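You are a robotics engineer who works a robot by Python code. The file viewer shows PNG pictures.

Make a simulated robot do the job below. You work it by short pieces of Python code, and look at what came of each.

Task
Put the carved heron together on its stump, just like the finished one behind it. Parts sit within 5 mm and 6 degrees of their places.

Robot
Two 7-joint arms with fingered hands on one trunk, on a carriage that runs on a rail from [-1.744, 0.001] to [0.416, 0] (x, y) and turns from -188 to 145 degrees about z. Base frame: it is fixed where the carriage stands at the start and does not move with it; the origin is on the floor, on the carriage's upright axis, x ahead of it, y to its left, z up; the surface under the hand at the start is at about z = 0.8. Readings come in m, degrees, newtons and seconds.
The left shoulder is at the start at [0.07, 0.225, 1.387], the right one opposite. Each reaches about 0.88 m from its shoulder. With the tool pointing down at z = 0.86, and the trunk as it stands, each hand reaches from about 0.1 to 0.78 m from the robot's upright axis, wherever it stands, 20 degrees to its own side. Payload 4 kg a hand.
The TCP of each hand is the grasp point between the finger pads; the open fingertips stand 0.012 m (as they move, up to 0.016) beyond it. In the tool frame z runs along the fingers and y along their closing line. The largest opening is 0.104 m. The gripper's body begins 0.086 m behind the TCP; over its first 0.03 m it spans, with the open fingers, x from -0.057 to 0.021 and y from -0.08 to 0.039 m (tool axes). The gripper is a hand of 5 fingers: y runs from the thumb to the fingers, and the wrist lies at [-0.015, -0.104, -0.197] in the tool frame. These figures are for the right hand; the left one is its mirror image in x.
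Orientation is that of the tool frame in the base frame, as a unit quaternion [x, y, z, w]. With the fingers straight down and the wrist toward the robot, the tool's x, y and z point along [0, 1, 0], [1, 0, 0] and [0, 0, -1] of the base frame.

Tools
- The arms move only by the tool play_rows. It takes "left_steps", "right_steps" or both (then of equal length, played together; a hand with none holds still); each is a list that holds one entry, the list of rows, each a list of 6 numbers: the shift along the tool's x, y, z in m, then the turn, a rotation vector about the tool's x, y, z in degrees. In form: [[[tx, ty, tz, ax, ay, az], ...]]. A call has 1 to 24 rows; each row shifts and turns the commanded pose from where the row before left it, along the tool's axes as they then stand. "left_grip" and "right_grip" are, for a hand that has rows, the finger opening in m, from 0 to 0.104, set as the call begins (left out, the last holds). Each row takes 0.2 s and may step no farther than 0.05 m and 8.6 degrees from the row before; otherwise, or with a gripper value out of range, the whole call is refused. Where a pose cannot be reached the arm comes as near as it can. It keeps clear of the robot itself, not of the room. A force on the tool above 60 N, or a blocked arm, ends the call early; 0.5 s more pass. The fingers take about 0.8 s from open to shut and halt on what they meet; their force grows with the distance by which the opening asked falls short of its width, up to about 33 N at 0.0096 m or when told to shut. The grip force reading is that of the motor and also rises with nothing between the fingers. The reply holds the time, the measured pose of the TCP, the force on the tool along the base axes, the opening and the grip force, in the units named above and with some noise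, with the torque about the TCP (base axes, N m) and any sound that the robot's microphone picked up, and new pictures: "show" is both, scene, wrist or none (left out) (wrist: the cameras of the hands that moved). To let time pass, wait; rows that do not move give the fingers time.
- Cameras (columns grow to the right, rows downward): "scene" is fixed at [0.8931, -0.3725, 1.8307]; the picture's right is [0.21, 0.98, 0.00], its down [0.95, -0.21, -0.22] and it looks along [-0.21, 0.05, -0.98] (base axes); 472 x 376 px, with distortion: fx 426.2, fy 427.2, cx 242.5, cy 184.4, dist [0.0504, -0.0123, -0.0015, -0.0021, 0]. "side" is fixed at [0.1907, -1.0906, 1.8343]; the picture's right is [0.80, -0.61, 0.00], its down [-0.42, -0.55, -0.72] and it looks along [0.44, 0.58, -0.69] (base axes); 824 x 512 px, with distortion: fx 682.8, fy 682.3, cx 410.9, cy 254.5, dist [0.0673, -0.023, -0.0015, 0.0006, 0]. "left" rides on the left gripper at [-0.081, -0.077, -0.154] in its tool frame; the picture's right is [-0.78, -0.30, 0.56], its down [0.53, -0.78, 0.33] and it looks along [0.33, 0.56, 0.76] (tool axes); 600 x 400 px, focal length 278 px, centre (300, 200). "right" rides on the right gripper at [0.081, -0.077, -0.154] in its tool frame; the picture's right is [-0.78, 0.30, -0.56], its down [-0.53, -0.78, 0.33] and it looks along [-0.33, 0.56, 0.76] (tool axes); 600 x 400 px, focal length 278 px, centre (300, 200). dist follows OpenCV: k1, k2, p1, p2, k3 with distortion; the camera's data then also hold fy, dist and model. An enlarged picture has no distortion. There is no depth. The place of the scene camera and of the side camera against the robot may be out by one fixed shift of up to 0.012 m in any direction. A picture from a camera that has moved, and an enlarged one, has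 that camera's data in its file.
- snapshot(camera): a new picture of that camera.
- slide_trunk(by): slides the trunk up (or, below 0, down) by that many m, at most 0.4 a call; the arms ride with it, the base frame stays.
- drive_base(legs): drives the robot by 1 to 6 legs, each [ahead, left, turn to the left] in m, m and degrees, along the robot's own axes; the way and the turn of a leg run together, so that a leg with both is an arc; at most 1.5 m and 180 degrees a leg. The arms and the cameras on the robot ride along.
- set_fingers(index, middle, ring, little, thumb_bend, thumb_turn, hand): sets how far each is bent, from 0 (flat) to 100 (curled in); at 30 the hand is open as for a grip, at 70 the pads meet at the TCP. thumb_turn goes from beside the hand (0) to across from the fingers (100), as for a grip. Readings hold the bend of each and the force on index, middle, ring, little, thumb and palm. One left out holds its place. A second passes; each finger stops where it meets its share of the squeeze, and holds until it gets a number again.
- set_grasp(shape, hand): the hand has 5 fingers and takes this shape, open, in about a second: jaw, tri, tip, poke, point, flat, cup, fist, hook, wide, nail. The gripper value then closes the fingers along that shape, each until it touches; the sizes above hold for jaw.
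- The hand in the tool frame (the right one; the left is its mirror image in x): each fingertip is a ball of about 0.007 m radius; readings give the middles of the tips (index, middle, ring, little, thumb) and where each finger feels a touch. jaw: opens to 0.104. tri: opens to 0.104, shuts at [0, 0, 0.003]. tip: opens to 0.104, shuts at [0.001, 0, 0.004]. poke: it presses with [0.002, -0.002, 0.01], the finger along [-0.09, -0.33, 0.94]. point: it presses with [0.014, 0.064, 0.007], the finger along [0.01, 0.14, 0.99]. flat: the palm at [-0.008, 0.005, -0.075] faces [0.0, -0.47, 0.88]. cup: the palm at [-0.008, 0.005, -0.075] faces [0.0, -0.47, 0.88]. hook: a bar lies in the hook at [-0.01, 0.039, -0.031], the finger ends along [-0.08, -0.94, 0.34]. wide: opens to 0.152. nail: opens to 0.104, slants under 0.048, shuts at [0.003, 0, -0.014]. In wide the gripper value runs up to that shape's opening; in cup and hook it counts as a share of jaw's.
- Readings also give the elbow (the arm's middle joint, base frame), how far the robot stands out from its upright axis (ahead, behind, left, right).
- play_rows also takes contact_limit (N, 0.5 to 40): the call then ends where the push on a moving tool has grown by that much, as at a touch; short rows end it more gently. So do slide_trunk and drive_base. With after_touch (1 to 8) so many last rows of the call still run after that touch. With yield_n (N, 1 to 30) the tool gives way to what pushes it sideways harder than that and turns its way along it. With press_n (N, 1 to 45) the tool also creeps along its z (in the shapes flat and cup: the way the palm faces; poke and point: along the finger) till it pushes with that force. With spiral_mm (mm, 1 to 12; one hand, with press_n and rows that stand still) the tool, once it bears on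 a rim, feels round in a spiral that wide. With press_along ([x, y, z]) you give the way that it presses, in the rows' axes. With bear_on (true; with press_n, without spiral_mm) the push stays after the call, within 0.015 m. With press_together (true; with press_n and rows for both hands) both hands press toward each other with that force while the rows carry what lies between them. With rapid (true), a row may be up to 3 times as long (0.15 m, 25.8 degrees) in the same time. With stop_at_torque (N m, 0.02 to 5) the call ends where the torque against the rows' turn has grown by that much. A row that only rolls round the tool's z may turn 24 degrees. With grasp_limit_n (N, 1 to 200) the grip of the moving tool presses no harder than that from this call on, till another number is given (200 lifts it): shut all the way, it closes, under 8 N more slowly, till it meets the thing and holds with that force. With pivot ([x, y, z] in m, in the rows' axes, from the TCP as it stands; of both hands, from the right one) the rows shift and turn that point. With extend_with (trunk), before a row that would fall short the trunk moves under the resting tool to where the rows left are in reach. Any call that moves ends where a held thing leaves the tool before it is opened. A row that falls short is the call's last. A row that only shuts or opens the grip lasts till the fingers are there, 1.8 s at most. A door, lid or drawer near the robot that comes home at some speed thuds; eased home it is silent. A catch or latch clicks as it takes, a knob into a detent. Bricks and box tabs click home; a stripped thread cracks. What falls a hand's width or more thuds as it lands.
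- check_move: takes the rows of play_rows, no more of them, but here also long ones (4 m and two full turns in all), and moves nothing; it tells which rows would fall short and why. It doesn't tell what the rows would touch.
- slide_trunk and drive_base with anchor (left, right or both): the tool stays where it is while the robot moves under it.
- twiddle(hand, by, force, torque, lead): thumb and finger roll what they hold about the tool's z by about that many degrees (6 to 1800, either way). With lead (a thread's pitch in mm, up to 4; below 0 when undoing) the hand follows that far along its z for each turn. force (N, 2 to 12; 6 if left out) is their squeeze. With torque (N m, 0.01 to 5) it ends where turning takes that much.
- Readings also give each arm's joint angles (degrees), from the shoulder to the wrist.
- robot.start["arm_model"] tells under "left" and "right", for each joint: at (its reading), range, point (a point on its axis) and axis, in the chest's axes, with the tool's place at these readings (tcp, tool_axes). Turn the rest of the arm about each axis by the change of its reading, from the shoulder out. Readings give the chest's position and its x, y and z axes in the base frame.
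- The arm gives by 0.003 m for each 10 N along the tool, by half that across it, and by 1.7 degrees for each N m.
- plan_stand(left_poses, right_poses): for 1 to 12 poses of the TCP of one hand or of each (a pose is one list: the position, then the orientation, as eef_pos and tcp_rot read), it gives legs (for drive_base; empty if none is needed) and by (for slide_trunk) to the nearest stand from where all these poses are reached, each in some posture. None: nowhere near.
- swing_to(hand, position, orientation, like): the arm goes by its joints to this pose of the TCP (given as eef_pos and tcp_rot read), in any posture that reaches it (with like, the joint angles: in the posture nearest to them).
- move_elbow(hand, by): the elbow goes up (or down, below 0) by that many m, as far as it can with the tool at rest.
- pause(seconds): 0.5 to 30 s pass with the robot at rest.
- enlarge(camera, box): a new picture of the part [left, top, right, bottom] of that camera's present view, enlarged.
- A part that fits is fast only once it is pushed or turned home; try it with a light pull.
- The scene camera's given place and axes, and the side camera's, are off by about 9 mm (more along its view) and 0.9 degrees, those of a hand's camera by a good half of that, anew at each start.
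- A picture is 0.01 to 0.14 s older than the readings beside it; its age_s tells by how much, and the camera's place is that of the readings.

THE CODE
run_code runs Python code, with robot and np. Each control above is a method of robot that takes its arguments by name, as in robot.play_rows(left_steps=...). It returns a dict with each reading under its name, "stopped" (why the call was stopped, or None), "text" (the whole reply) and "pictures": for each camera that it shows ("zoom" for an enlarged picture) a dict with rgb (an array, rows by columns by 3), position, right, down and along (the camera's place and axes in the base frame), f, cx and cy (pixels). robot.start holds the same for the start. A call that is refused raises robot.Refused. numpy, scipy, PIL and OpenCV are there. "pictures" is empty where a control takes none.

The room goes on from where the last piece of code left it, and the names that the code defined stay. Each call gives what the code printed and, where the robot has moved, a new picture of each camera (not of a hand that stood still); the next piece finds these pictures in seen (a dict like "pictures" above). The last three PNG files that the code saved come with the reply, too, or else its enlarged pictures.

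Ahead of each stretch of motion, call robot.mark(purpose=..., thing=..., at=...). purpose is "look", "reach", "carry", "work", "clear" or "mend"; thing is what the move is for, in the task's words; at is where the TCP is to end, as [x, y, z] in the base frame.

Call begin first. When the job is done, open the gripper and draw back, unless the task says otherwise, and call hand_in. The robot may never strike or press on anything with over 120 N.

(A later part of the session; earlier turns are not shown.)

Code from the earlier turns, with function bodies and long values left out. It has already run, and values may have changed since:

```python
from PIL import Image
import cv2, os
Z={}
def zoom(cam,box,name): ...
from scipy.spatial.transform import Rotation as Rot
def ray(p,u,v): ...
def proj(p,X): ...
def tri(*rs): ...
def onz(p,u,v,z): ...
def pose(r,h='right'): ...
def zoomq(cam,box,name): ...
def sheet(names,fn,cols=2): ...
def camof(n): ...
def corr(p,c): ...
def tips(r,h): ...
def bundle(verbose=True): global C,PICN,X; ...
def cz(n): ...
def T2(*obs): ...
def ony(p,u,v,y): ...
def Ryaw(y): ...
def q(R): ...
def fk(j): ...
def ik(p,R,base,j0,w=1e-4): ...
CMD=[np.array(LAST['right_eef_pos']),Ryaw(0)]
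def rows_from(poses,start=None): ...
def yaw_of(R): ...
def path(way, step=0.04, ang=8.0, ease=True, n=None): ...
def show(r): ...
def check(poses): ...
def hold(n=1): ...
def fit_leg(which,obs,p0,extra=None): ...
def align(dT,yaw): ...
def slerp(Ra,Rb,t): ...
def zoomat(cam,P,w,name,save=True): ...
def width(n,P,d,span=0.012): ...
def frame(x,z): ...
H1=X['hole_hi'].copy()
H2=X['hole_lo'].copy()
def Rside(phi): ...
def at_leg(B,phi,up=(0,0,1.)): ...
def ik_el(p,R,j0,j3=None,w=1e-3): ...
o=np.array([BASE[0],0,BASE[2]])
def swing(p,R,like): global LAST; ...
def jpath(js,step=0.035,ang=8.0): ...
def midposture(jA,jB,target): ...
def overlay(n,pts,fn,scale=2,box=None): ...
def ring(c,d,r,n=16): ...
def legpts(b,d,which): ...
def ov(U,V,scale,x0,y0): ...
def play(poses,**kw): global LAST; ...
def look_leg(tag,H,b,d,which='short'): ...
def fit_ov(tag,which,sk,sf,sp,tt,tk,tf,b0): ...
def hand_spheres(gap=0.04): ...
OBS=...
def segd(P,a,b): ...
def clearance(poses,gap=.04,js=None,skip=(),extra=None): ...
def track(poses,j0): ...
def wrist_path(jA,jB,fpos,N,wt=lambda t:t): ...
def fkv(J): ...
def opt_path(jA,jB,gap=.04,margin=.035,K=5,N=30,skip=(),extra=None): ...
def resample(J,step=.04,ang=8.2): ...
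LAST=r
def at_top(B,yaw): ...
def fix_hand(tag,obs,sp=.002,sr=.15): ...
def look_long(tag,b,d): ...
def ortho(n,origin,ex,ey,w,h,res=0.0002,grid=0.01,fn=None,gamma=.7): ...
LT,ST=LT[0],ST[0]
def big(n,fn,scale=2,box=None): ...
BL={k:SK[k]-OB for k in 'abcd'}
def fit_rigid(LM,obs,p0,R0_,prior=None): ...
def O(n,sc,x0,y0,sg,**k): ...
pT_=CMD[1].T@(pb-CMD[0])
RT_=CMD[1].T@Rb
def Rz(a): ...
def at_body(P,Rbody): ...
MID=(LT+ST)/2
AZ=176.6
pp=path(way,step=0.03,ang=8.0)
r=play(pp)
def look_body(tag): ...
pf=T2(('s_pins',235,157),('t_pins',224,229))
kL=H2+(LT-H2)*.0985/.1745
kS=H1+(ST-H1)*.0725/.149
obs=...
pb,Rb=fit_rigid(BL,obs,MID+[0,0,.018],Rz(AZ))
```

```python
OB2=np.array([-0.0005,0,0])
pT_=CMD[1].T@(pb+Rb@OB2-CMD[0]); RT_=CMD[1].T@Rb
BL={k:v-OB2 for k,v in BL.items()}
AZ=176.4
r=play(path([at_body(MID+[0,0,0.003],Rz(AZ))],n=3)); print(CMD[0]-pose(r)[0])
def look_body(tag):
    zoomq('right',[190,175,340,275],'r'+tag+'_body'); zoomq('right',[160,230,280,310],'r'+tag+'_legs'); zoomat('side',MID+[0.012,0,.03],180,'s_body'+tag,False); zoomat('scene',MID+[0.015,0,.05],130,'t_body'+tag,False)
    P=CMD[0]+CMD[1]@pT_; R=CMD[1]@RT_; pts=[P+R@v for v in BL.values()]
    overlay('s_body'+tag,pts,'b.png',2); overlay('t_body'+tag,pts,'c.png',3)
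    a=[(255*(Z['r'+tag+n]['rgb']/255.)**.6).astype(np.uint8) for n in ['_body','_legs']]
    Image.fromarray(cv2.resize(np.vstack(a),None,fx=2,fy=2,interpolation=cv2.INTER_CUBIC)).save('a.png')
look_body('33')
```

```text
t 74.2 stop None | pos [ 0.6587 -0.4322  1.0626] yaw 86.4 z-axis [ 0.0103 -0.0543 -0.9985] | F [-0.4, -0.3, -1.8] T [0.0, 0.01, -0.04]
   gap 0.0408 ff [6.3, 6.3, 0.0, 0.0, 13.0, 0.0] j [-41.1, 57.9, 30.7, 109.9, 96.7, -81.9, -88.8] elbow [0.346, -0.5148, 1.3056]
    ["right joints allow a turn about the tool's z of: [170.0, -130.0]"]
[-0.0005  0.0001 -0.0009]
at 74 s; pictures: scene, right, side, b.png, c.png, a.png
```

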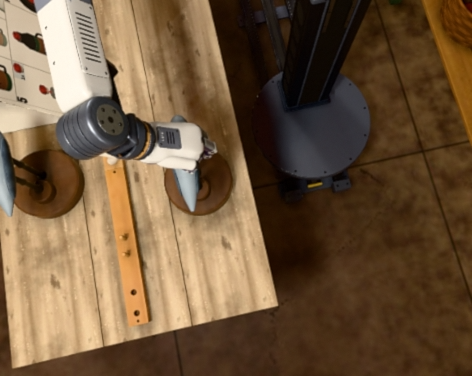

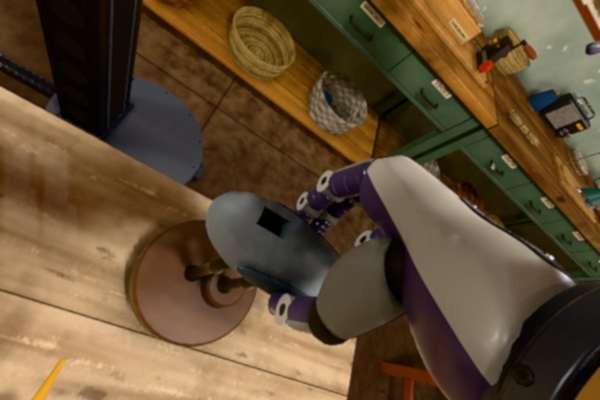

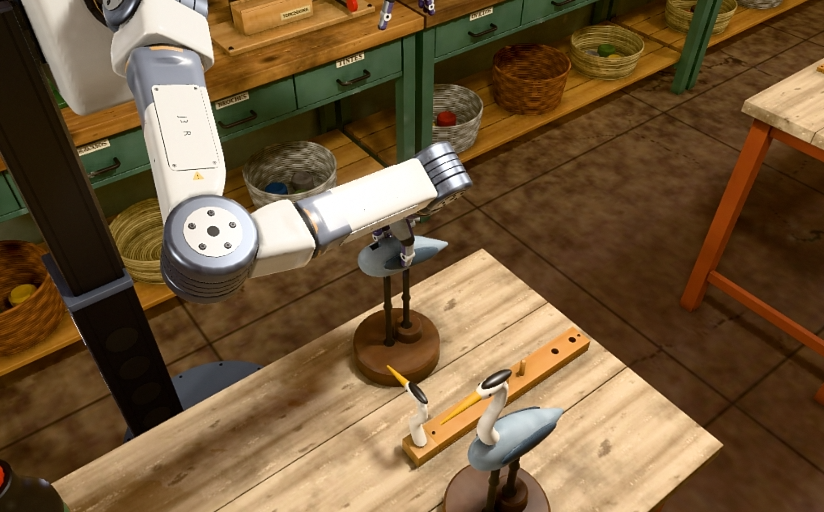

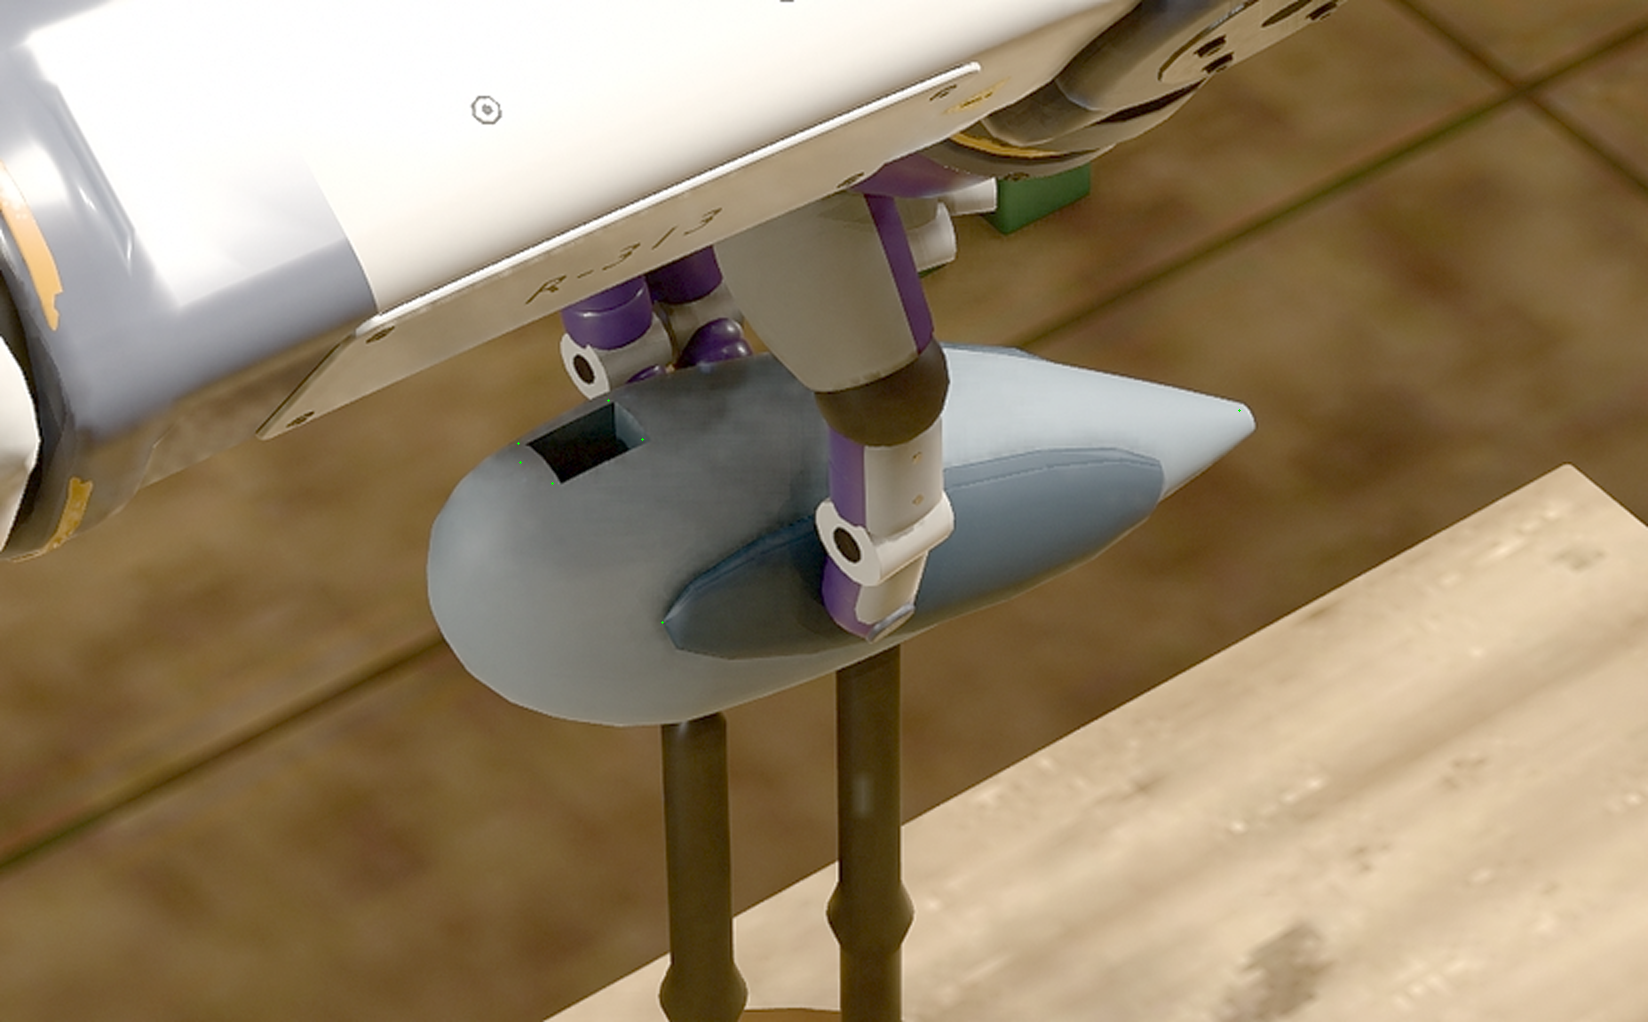

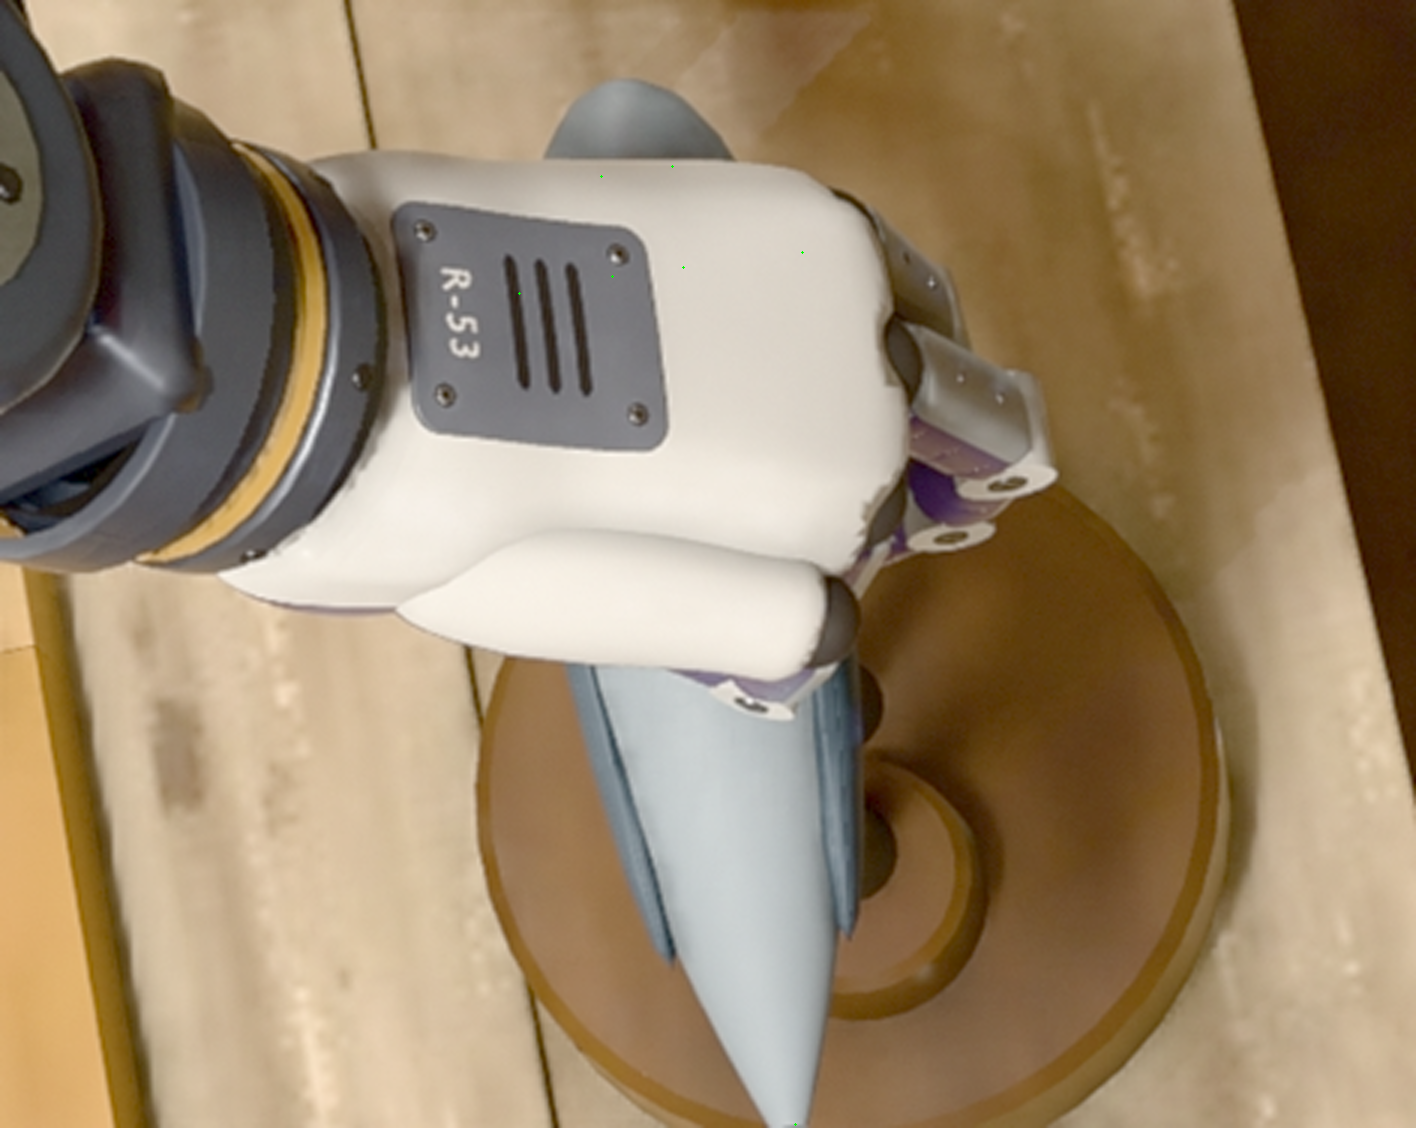

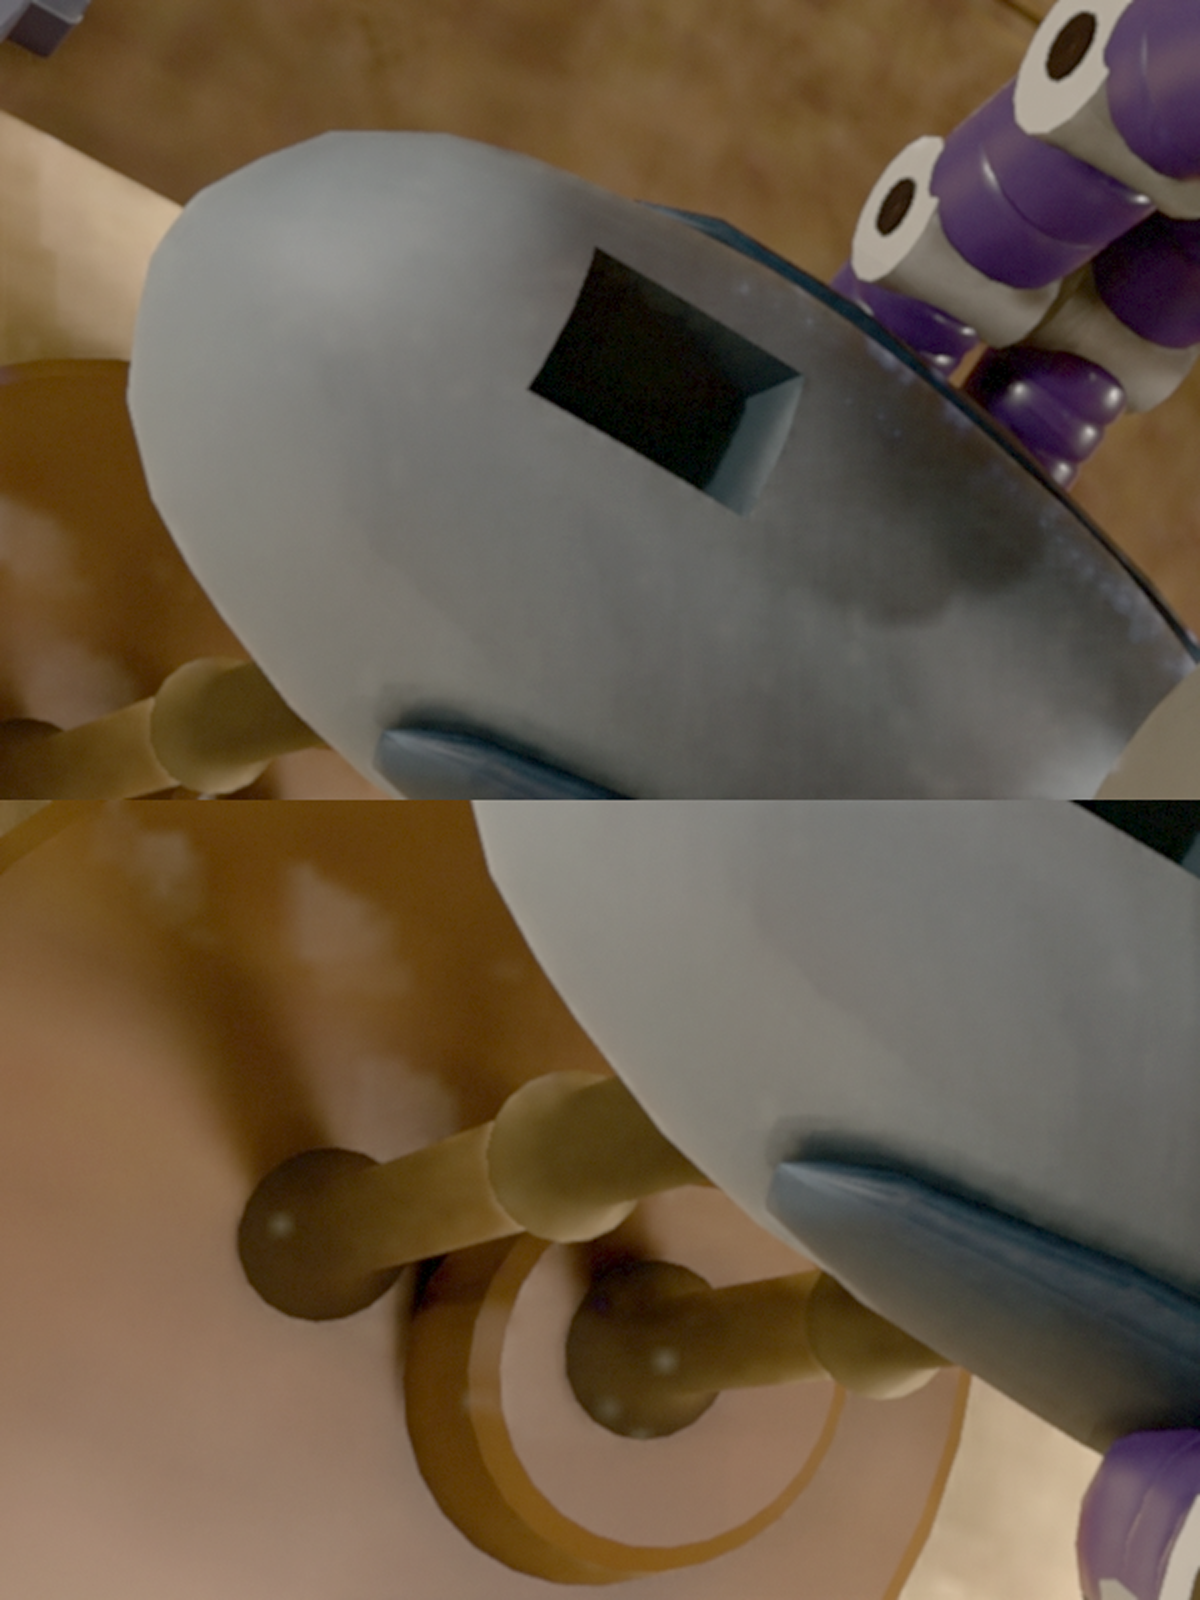

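```python
fix_hand('33',[('r33_legs',H2,*ov(321,434,2,0,0)),('r33_legs',H1,*ov(648,550,2,0,0)),('r33_legs',kL,*ov(565,357,2,0,0)),('r33_legs',kS,*ov(883,518,2,0,0))],sr=.2)
obs=O('r33_body',2,0,0,.0003,a=(529,388),b=(596,247),c=(803,376),d=(745,515),wl=(384,735))+O('s_body33',2,0,0,.0003,a=(560,484),b=(526,445),c=(615,402),d=(648,440),wl=(665,620),tail=(1250,415))+O('t_body33',3,0,0,.0005,tail=(790,1134))
pb,Rb=fit_rigid(BL,obs,MID+[0,0,.003],Rz(AZ))
print('front hole - long top',pb+Rb@[.019,0,0]-LT,'rear hole - short top',pb+Rb@[-.019,0,0]-ST)
err=pb-MID; p0=CMD[0].copy(); Rs=CMD[1]; cxy=-np.array([err[0],err[1],0])*0.8; print(cxy)
robot.mark(purpose='work',thing='body onto the two legs',at=(p0+cxy-[0,0,.027]).tolist())
r=play([(p0+cxy-[0,0,z],Rs) for z in [0.001,0.003,0.0055,0.008,0.012,0.016,0.020,0.024,0.027,0.030,0.033]],contact_limit=6)
print(p0-pose(r)[0],r['right_fingertips'],r.get('right_touch'))
look_body('34')
```

```text
hand fix [-0.7425 -1.1546  0.5776] [-0.0182 -0.2798  0.1631] [-0.2  0.1 -1.2  0.1  1.6 -0.5 -0.3  0.2]
pos [ 0.6587 -0.4329  1.0185] rot vs nominal (deg, base xyz) [-0.3589 -0.0009 -0.2317] 
 res [-0.5 -0.9  0.6 -0.4  1.   0.3  0.5  0.4  0.7  1.1 -0.7  0.4 -0.6 -0.1 -0.1  0.3  0.6  0.6  0.9  1.2 -0.7 -0.2 -0.7 -0.6] 
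 sd [0.4156 0.7924 0.4646 0.7502 0.2632 0.3492]
front hole - long top [ 0.0004 -0.0014  0.003 ] rear hole - short top [ 0.0011 -0.0015  0.0025]
[-0.0006  0.0012 -0.    ]
t 77.2 stop stopped in row 11 (right hand): the force on the tool changed by as much as was asked; the commanded pose now lies on the row's line, as far along as the tool got | pos [ 0.6584 -0.4287  1.0342] yaw 86.4 z-axis [ 0.0123 -0.0564 -0.9983] | F [0.3, 0.2, 0.7] T [-0.01, -0.01, -0.01]
   gap 0.0411 ff [6.4, 6.8, 0.1, 0.0, 13.7, 0.0] j [-39.5, 57.7, 25.3, 107.3, 95.2, -78.6, -91.0] elbow [0.3503, -0.5163, 1.2975]
    ["right joints allow a turn about the tool's z of: [140.0, -130.0]", "stopped in row 11 (right hand): the force on the tool changed by as much as was asked; the commanded pose now lies on the row's line, as far along as the tool got"]
[-0.0002 -0.0034  0.0275] [[0.0091, 0.0279, 0.0037], [-0.0081, 0.0277, 0.0042], [-0.0248, -0.0047, -0.0652], [-0.0368, -0.0055, -0.0702], [0.0002, -0.03, 0.0025]] [[0.0089, 0.0229, 0.0047], [-0.0079, 0.0225, 0.0047], None, None, [0.0009, -0.0253, 0.0037]]
at 77 s; pictures: scene, right, side, b.png, c.png, a.png
```

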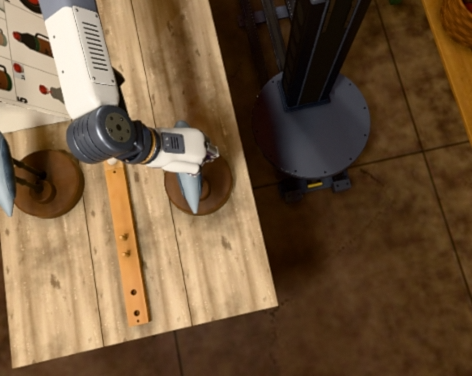

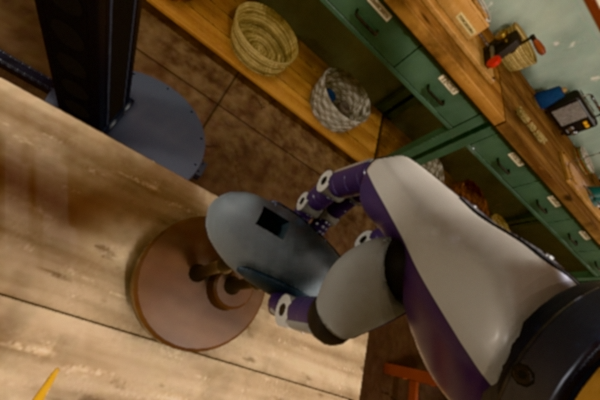

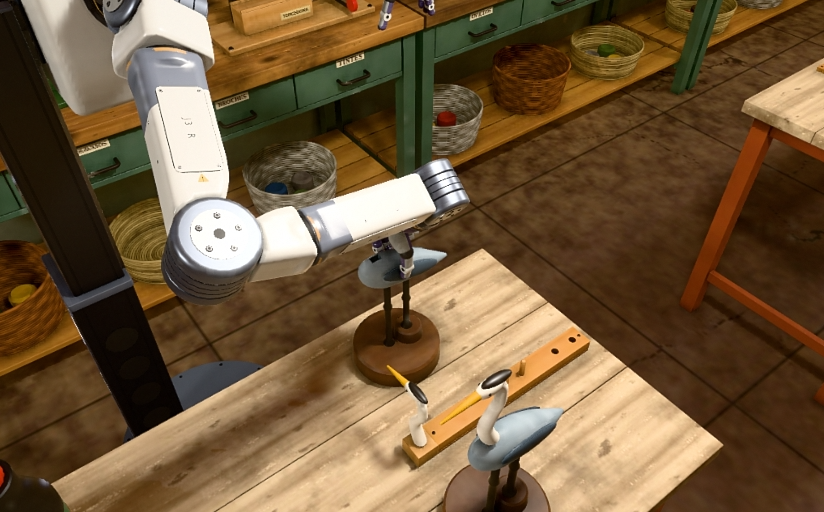

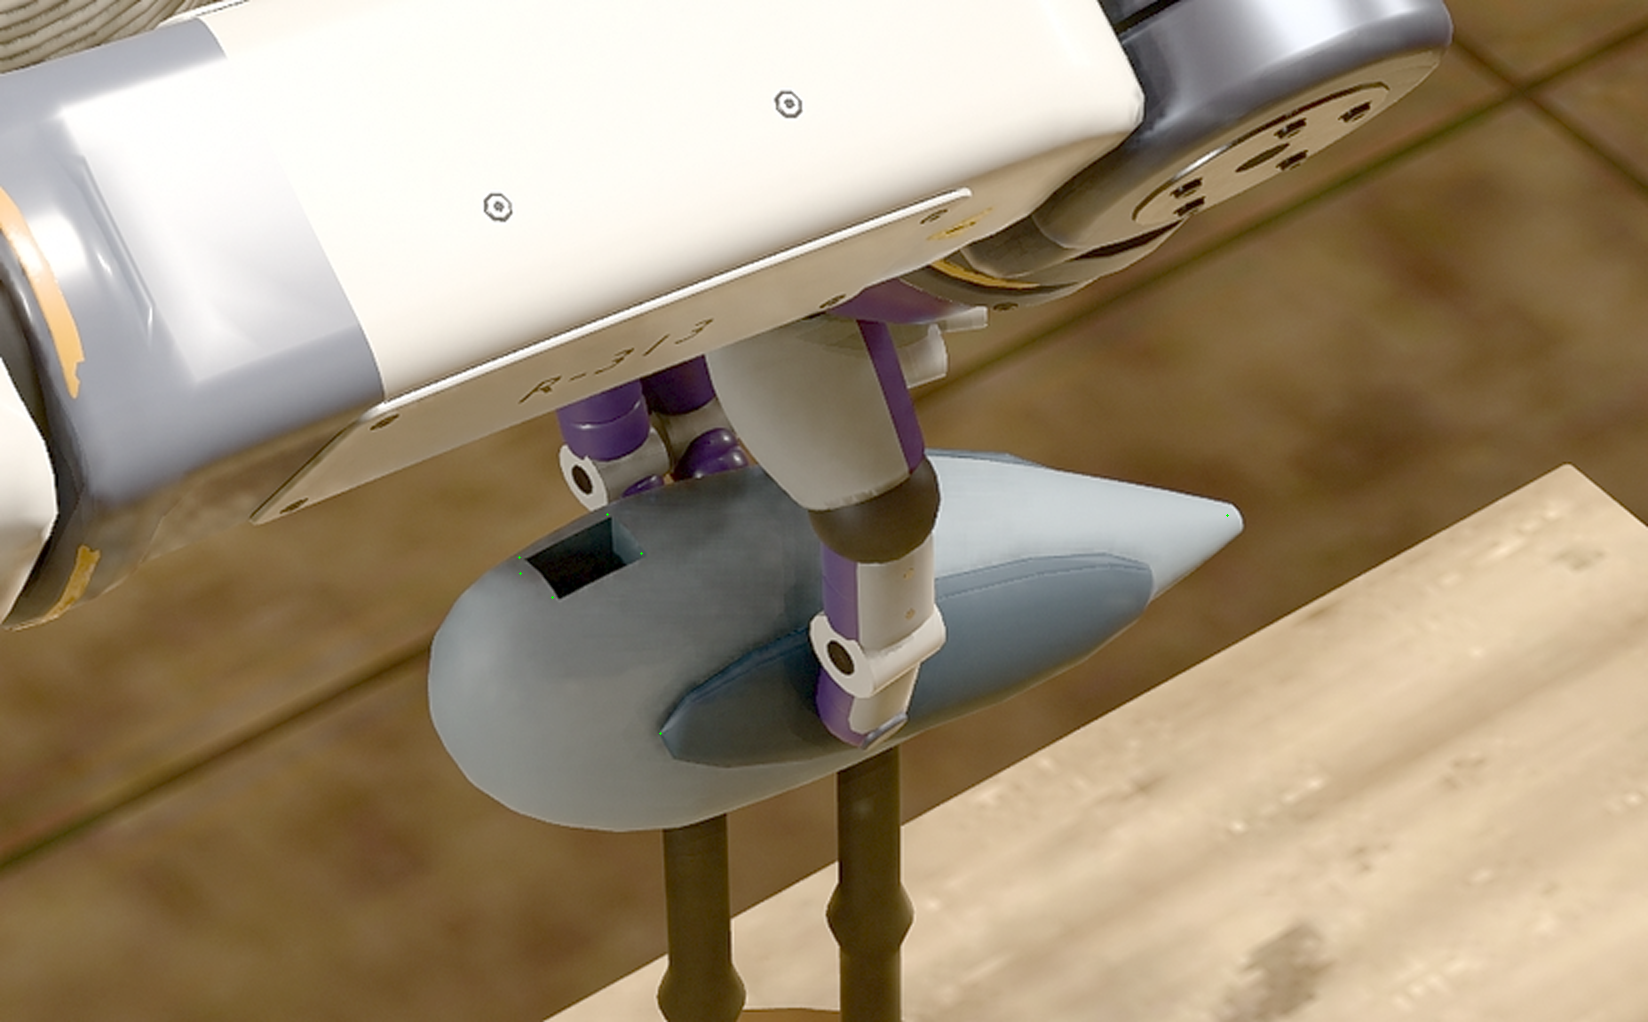

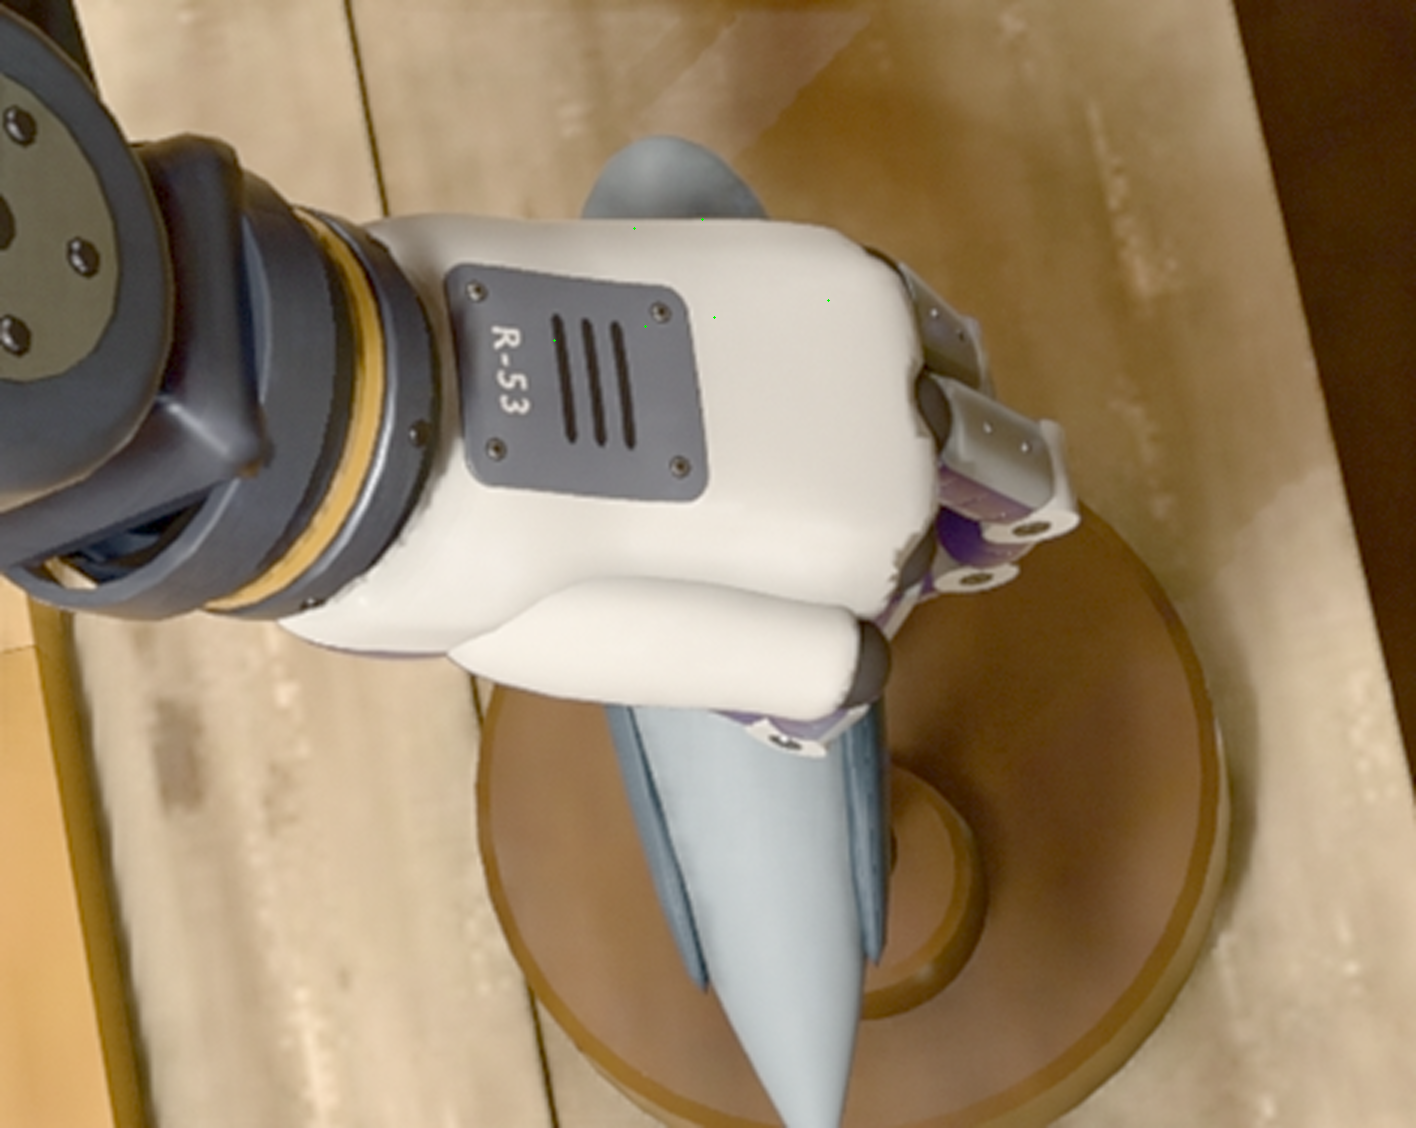

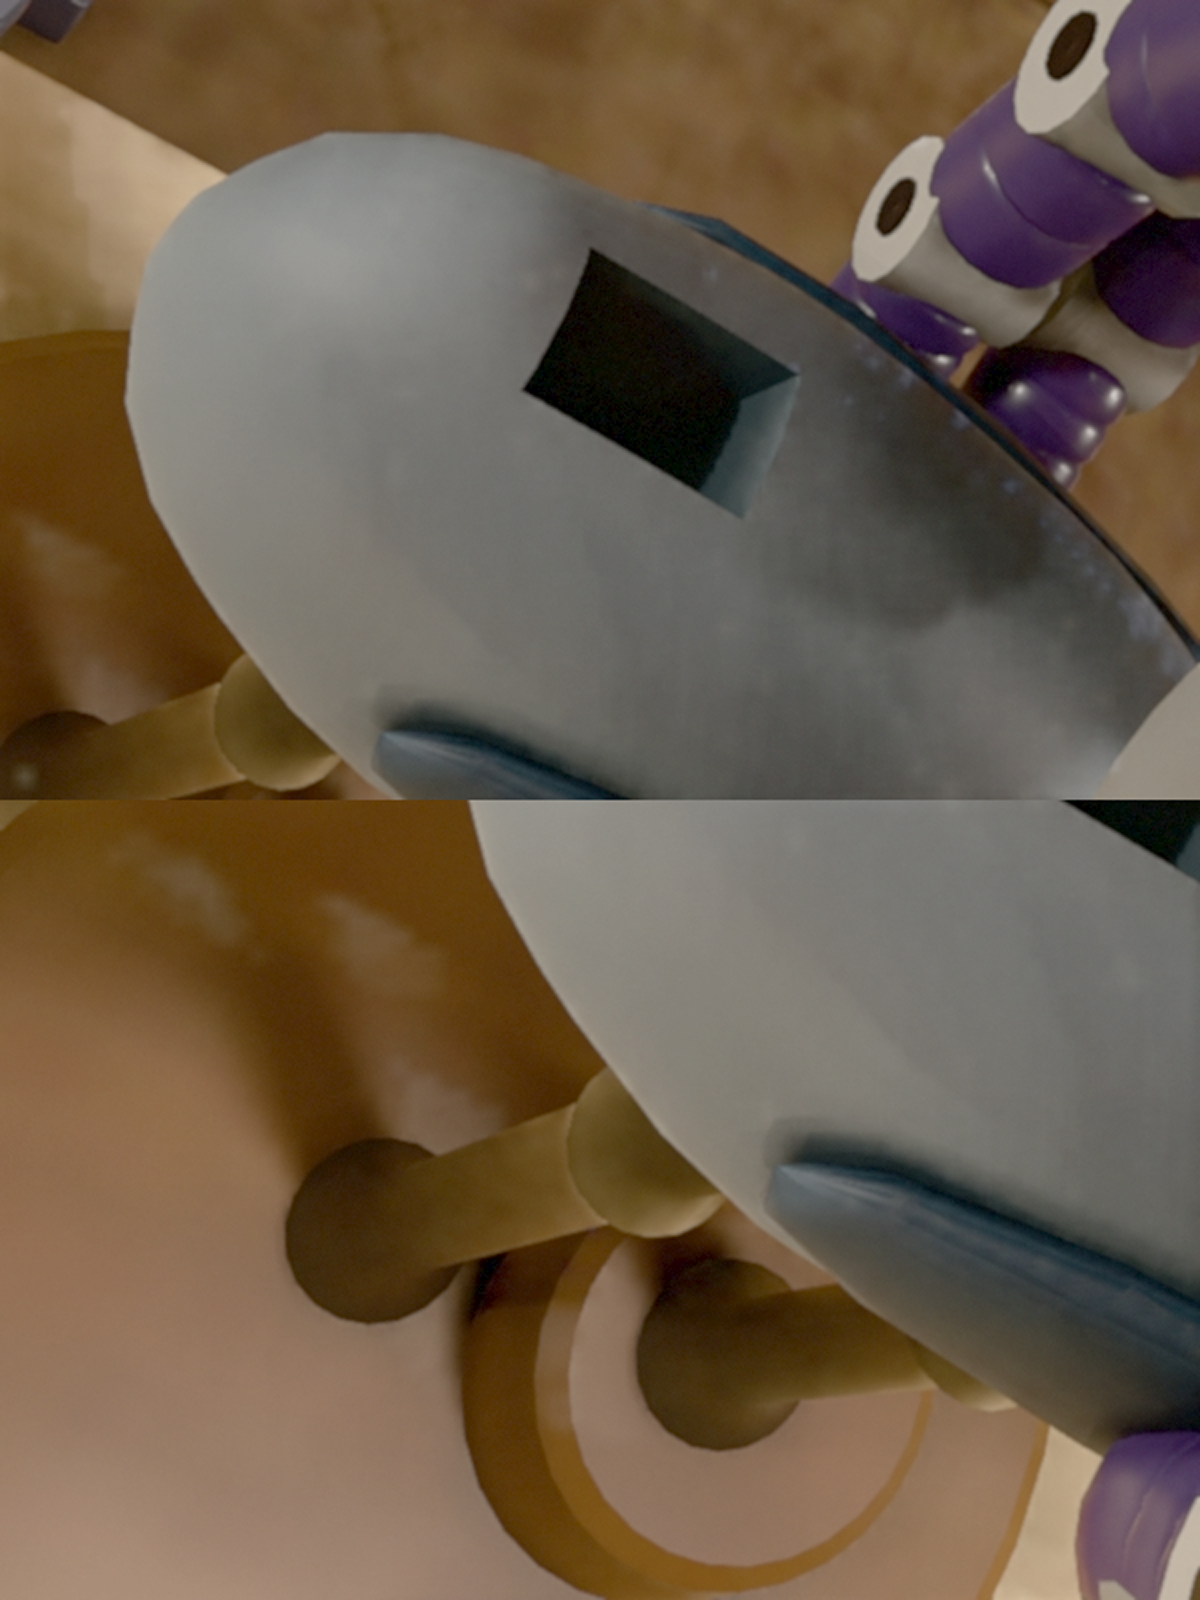

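```python
ims=[ortho(n,[.564,-.66,.98],[0,1,0],[0,0,-1],.14,.17,res=.00025) for n in ['s_neck','t_neck','r1_neck']]
Image.fromarray(np.hstack(ims)).save('a.png')
ortho('t_neck',[.53,-.52,.945],[1,0,0],[0,-1,0],.07,.13,res=.00015,fn='b.png')
ortho('s_model',[.45,-.7805,1.21],[1,0,0],[0,0,-1],.15,.17,res=.00025,fn='c.png');
print('eyes',T2(('s_neck',207,159),('t_neck',180,82),('r1_neck',307,147)),onz(cz('t_neck'),187,128,.95))
print('beak',X['beak'],'cap back',X['cap_back'])
```

```text
eyes (array([ 0.5552, -0.5959,  0.9503]), [0.2, 0.3, 0.3]) [ 0.5724 -0.5961  0.95  ]
beak [ 0.5643 -0.5331  0.9381] cap back [ 0.5641 -0.6351  0.9538]
at 77 s; pictures: a.png, b.png, c.png
```

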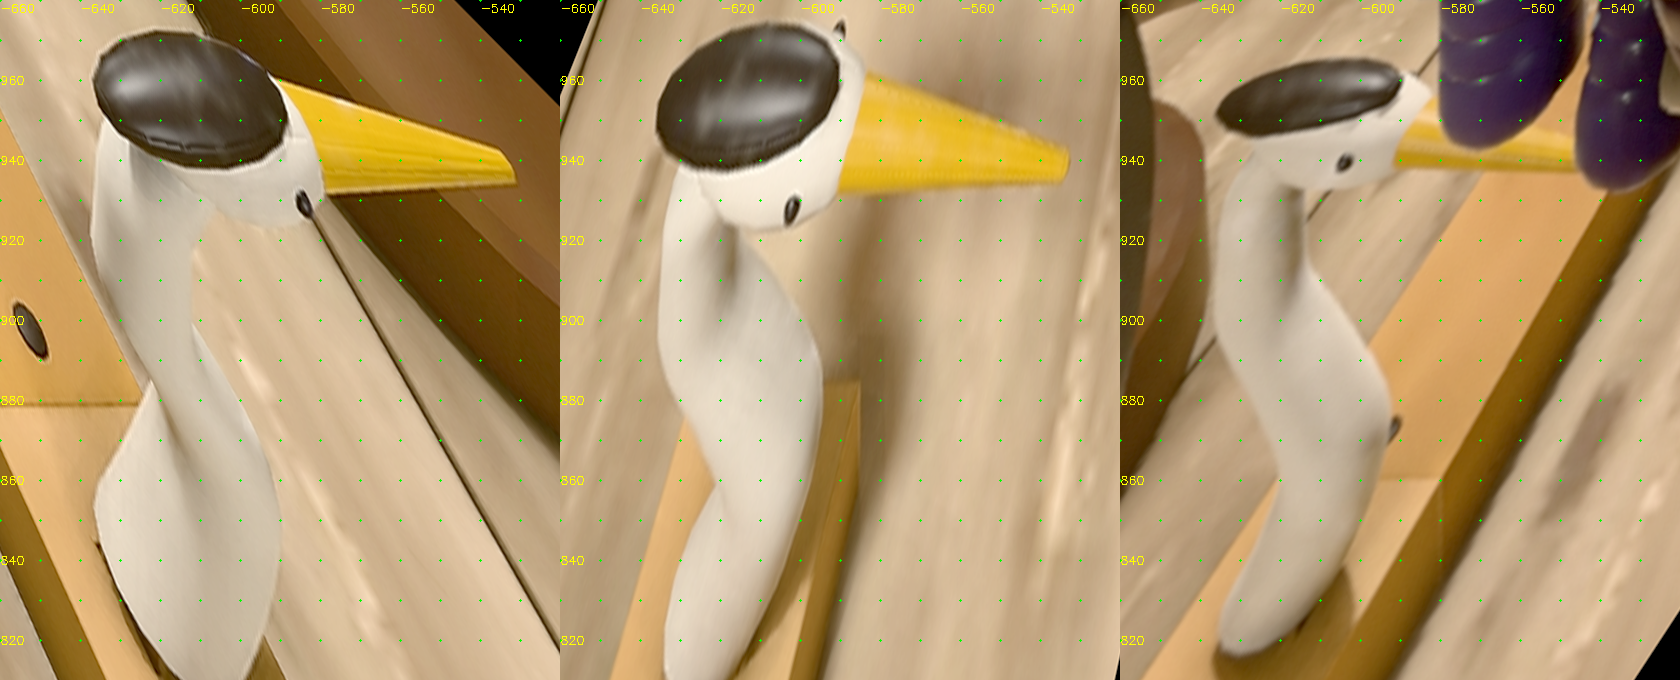

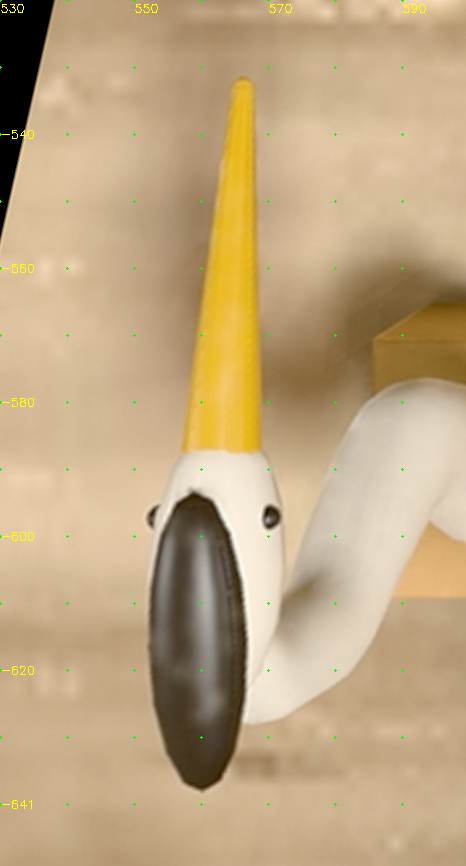

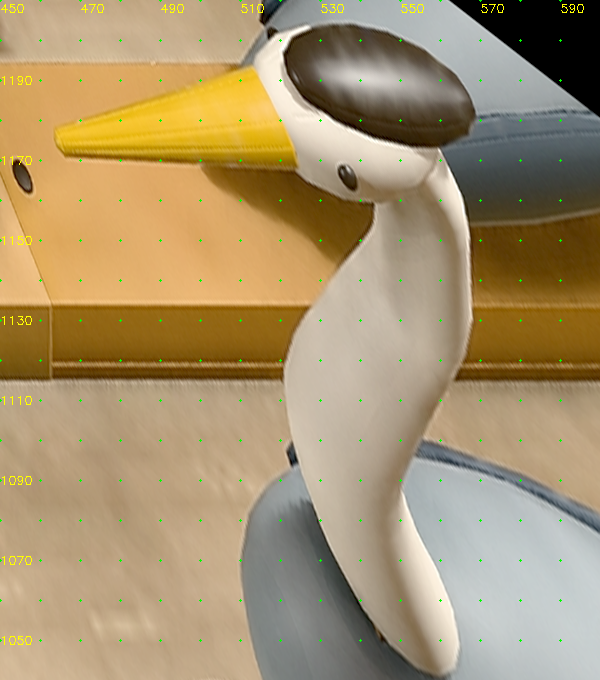

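```python
bc=np.array([MID[0],MID[1],0.992]); ux=Rz(AZ)[:,0]
OBS['body']=(bc-ux*0.06+[0,0,.024],bc+ux*0.04+[0,0,.044],.03); OBS['tail']=(bc-ux*0.1+[0,0,.009],bc-ux*0.06+[0,0,.02],.012)
RN=Ryaw(0); gn=np.array([0.5640,-0.6060,0.9505])
p0,Rs=CMD[0].copy(),CMD[1].copy()
up=[(p0+[0,0,z],Rs) for z in [0.008,0.026,0.05]]
sv=[CMD[0],CMD[1]]; CMD[0]=up[-1][0]
pp=path([([0.64,-0.46,1.115],slerp(Rs,RN,.2)),([0.585,-0.565,1.08],slerp(Rs,RN,.8)),(gn+[0,0,0.075],RN),(gn+[0,0,0.045],RN)],step=0.03)
CMD[0],CMD[1]=sv
allp=up+pp+[(gn,RN)]
jj=track(allp,LAST['right_joint angles']); clearance(pp+[(gn,RN)],gap=.06,js=jj[3:]); print(jj[-1].round(),fk(jj[-1])[2][3]+o)
ph=np.array([0.6192,-0.429,0])+Rz(86.4)@(gn-[.5638,-.6205,0])+[0,0,.236+.035]
print(len(allp),robot.check_move(right_steps=[rows_from(allp+[(gn+[0,0,.2],Ryaw(40)),(ph,Ryaw(86.4))])])['text'])
```

```text
{'neck': (0.013, 13, 11), 'head': (0.015, 13, 11), 'body': (0.03, 0, 0)}
[-42.  25.  53.  90.  78. -58. -58.] [ 0.2544 -0.3826  1.2097]
17 every row is in reach
right fingertips at the last pose, as now bent (base frame): [[0.598, -0.399, 1.216], [0.615, -0.4, 1.216], [0.63, -0.434, 1.285], [0.641, -0.435, 1.29], [0.603, -0.457, 1.217]]
at 77 s; pictures: scene, side
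```

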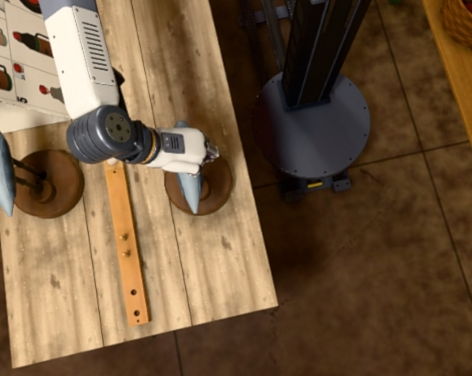

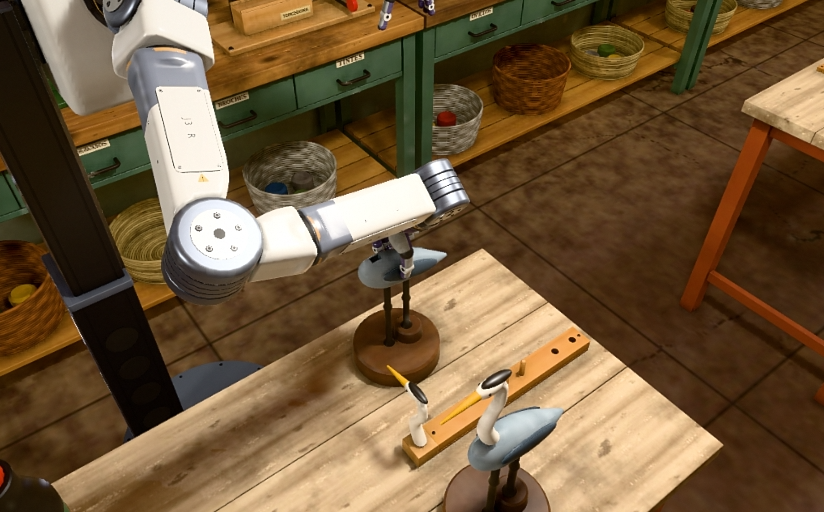

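```python
robot.mark(purpose='clear',thing='body of the heron',at=up[-1][0].tolist())
r=play(hold(1),right_grip=0.07); assert max(r['right_finger forces'])<1
r=play(up); assert not r['stopped']
robot.mark(purpose='reach',thing='neck and head of the heron',at=gn.tolist())
r=play(pp,right_grip=0.048); print(r['right_fingertips'],CMD[0]-pose(r)[0])
zoomat('right',np.array([.564,-.595,.91]),170,'r35_neck',False); zoomat('side',MID+[0.012,0,.02],180,'s_body35',False); zoomat('scene',MID+[0.015,0,.03],140,'t_body35',False)
big('r35_neck','a.png',2); big('s_body35','b.png',2); big('t_body35','c.png',3)
```

```text
t 78.8 stop None | pos [ 0.6578 -0.4296  1.0332] yaw 86.4 z-axis [ 0.0103 -0.0563 -0.9984] | F [0.1, 0.2, -0.5] T [0.03, 0.01, -0.02]
   gap 0.0713 ff [0.1, 0.0, 0.0, 0.0, 0.1, 0.0] j [-39.4, 57.7, 25.2, 107.2, 95.2, -78.6, -91.2] elbow [0.3503, -0.5163, 1.2975]
    ["right joints allow a turn about the tool's z of: [140.0, -130.0]"]
t 79.9 stop None | pos [ 0.658  -0.43    1.0845] yaw 86.4 z-axis [ 0.0123 -0.0564 -0.9983] | F [-0.1, -0.7, 0.4] T [0.0, 0.03, 0.02]
   gap 0.0713 ff [0.0, 0.0, 0.0, 0.0, 0.0, 0.1] j [-42.2, 58.4, 34.4, 111.9, 98.1, -84.0, -86.6] elbow [0.3452, -0.5215, 1.3087]
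    ["right joints allow a turn about the tool's z of: [210.0, -130.0]"]
t 83.1 stop None | pos [ 0.5657 -0.6047  0.9917] yaw 0.5 z-axis [-0.      0.0028 -1.    ] | F [-0.2, -0.1, 0.1] T [-0.02, 0.0, 0.0]
   gap 0.0475 ff [0.0, 0.0, 0.0, 0.0, 0.0, 0.1] j [-42.7, 24.6, 57.6, 96.1, 76.7, -64.0, -53.8] elbow [0.2498, -0.383, 1.2137]
    ["right joints allow a turn about the tool's z of: [290.0, -160.0]"]
[[0.009, 0.0315, 0.0043], [-0.0085, 0.0307, 0.0043], [-0.0247, -0.0071, -0.0562], [-0.0356, -0.0075, -0.062], [0.0005, -0.0321, 0.0026]] [-0.0017 -0.0013  0.0038]
at 83 s; pictures: scene, right, side, a.png, b.png, c.png
```

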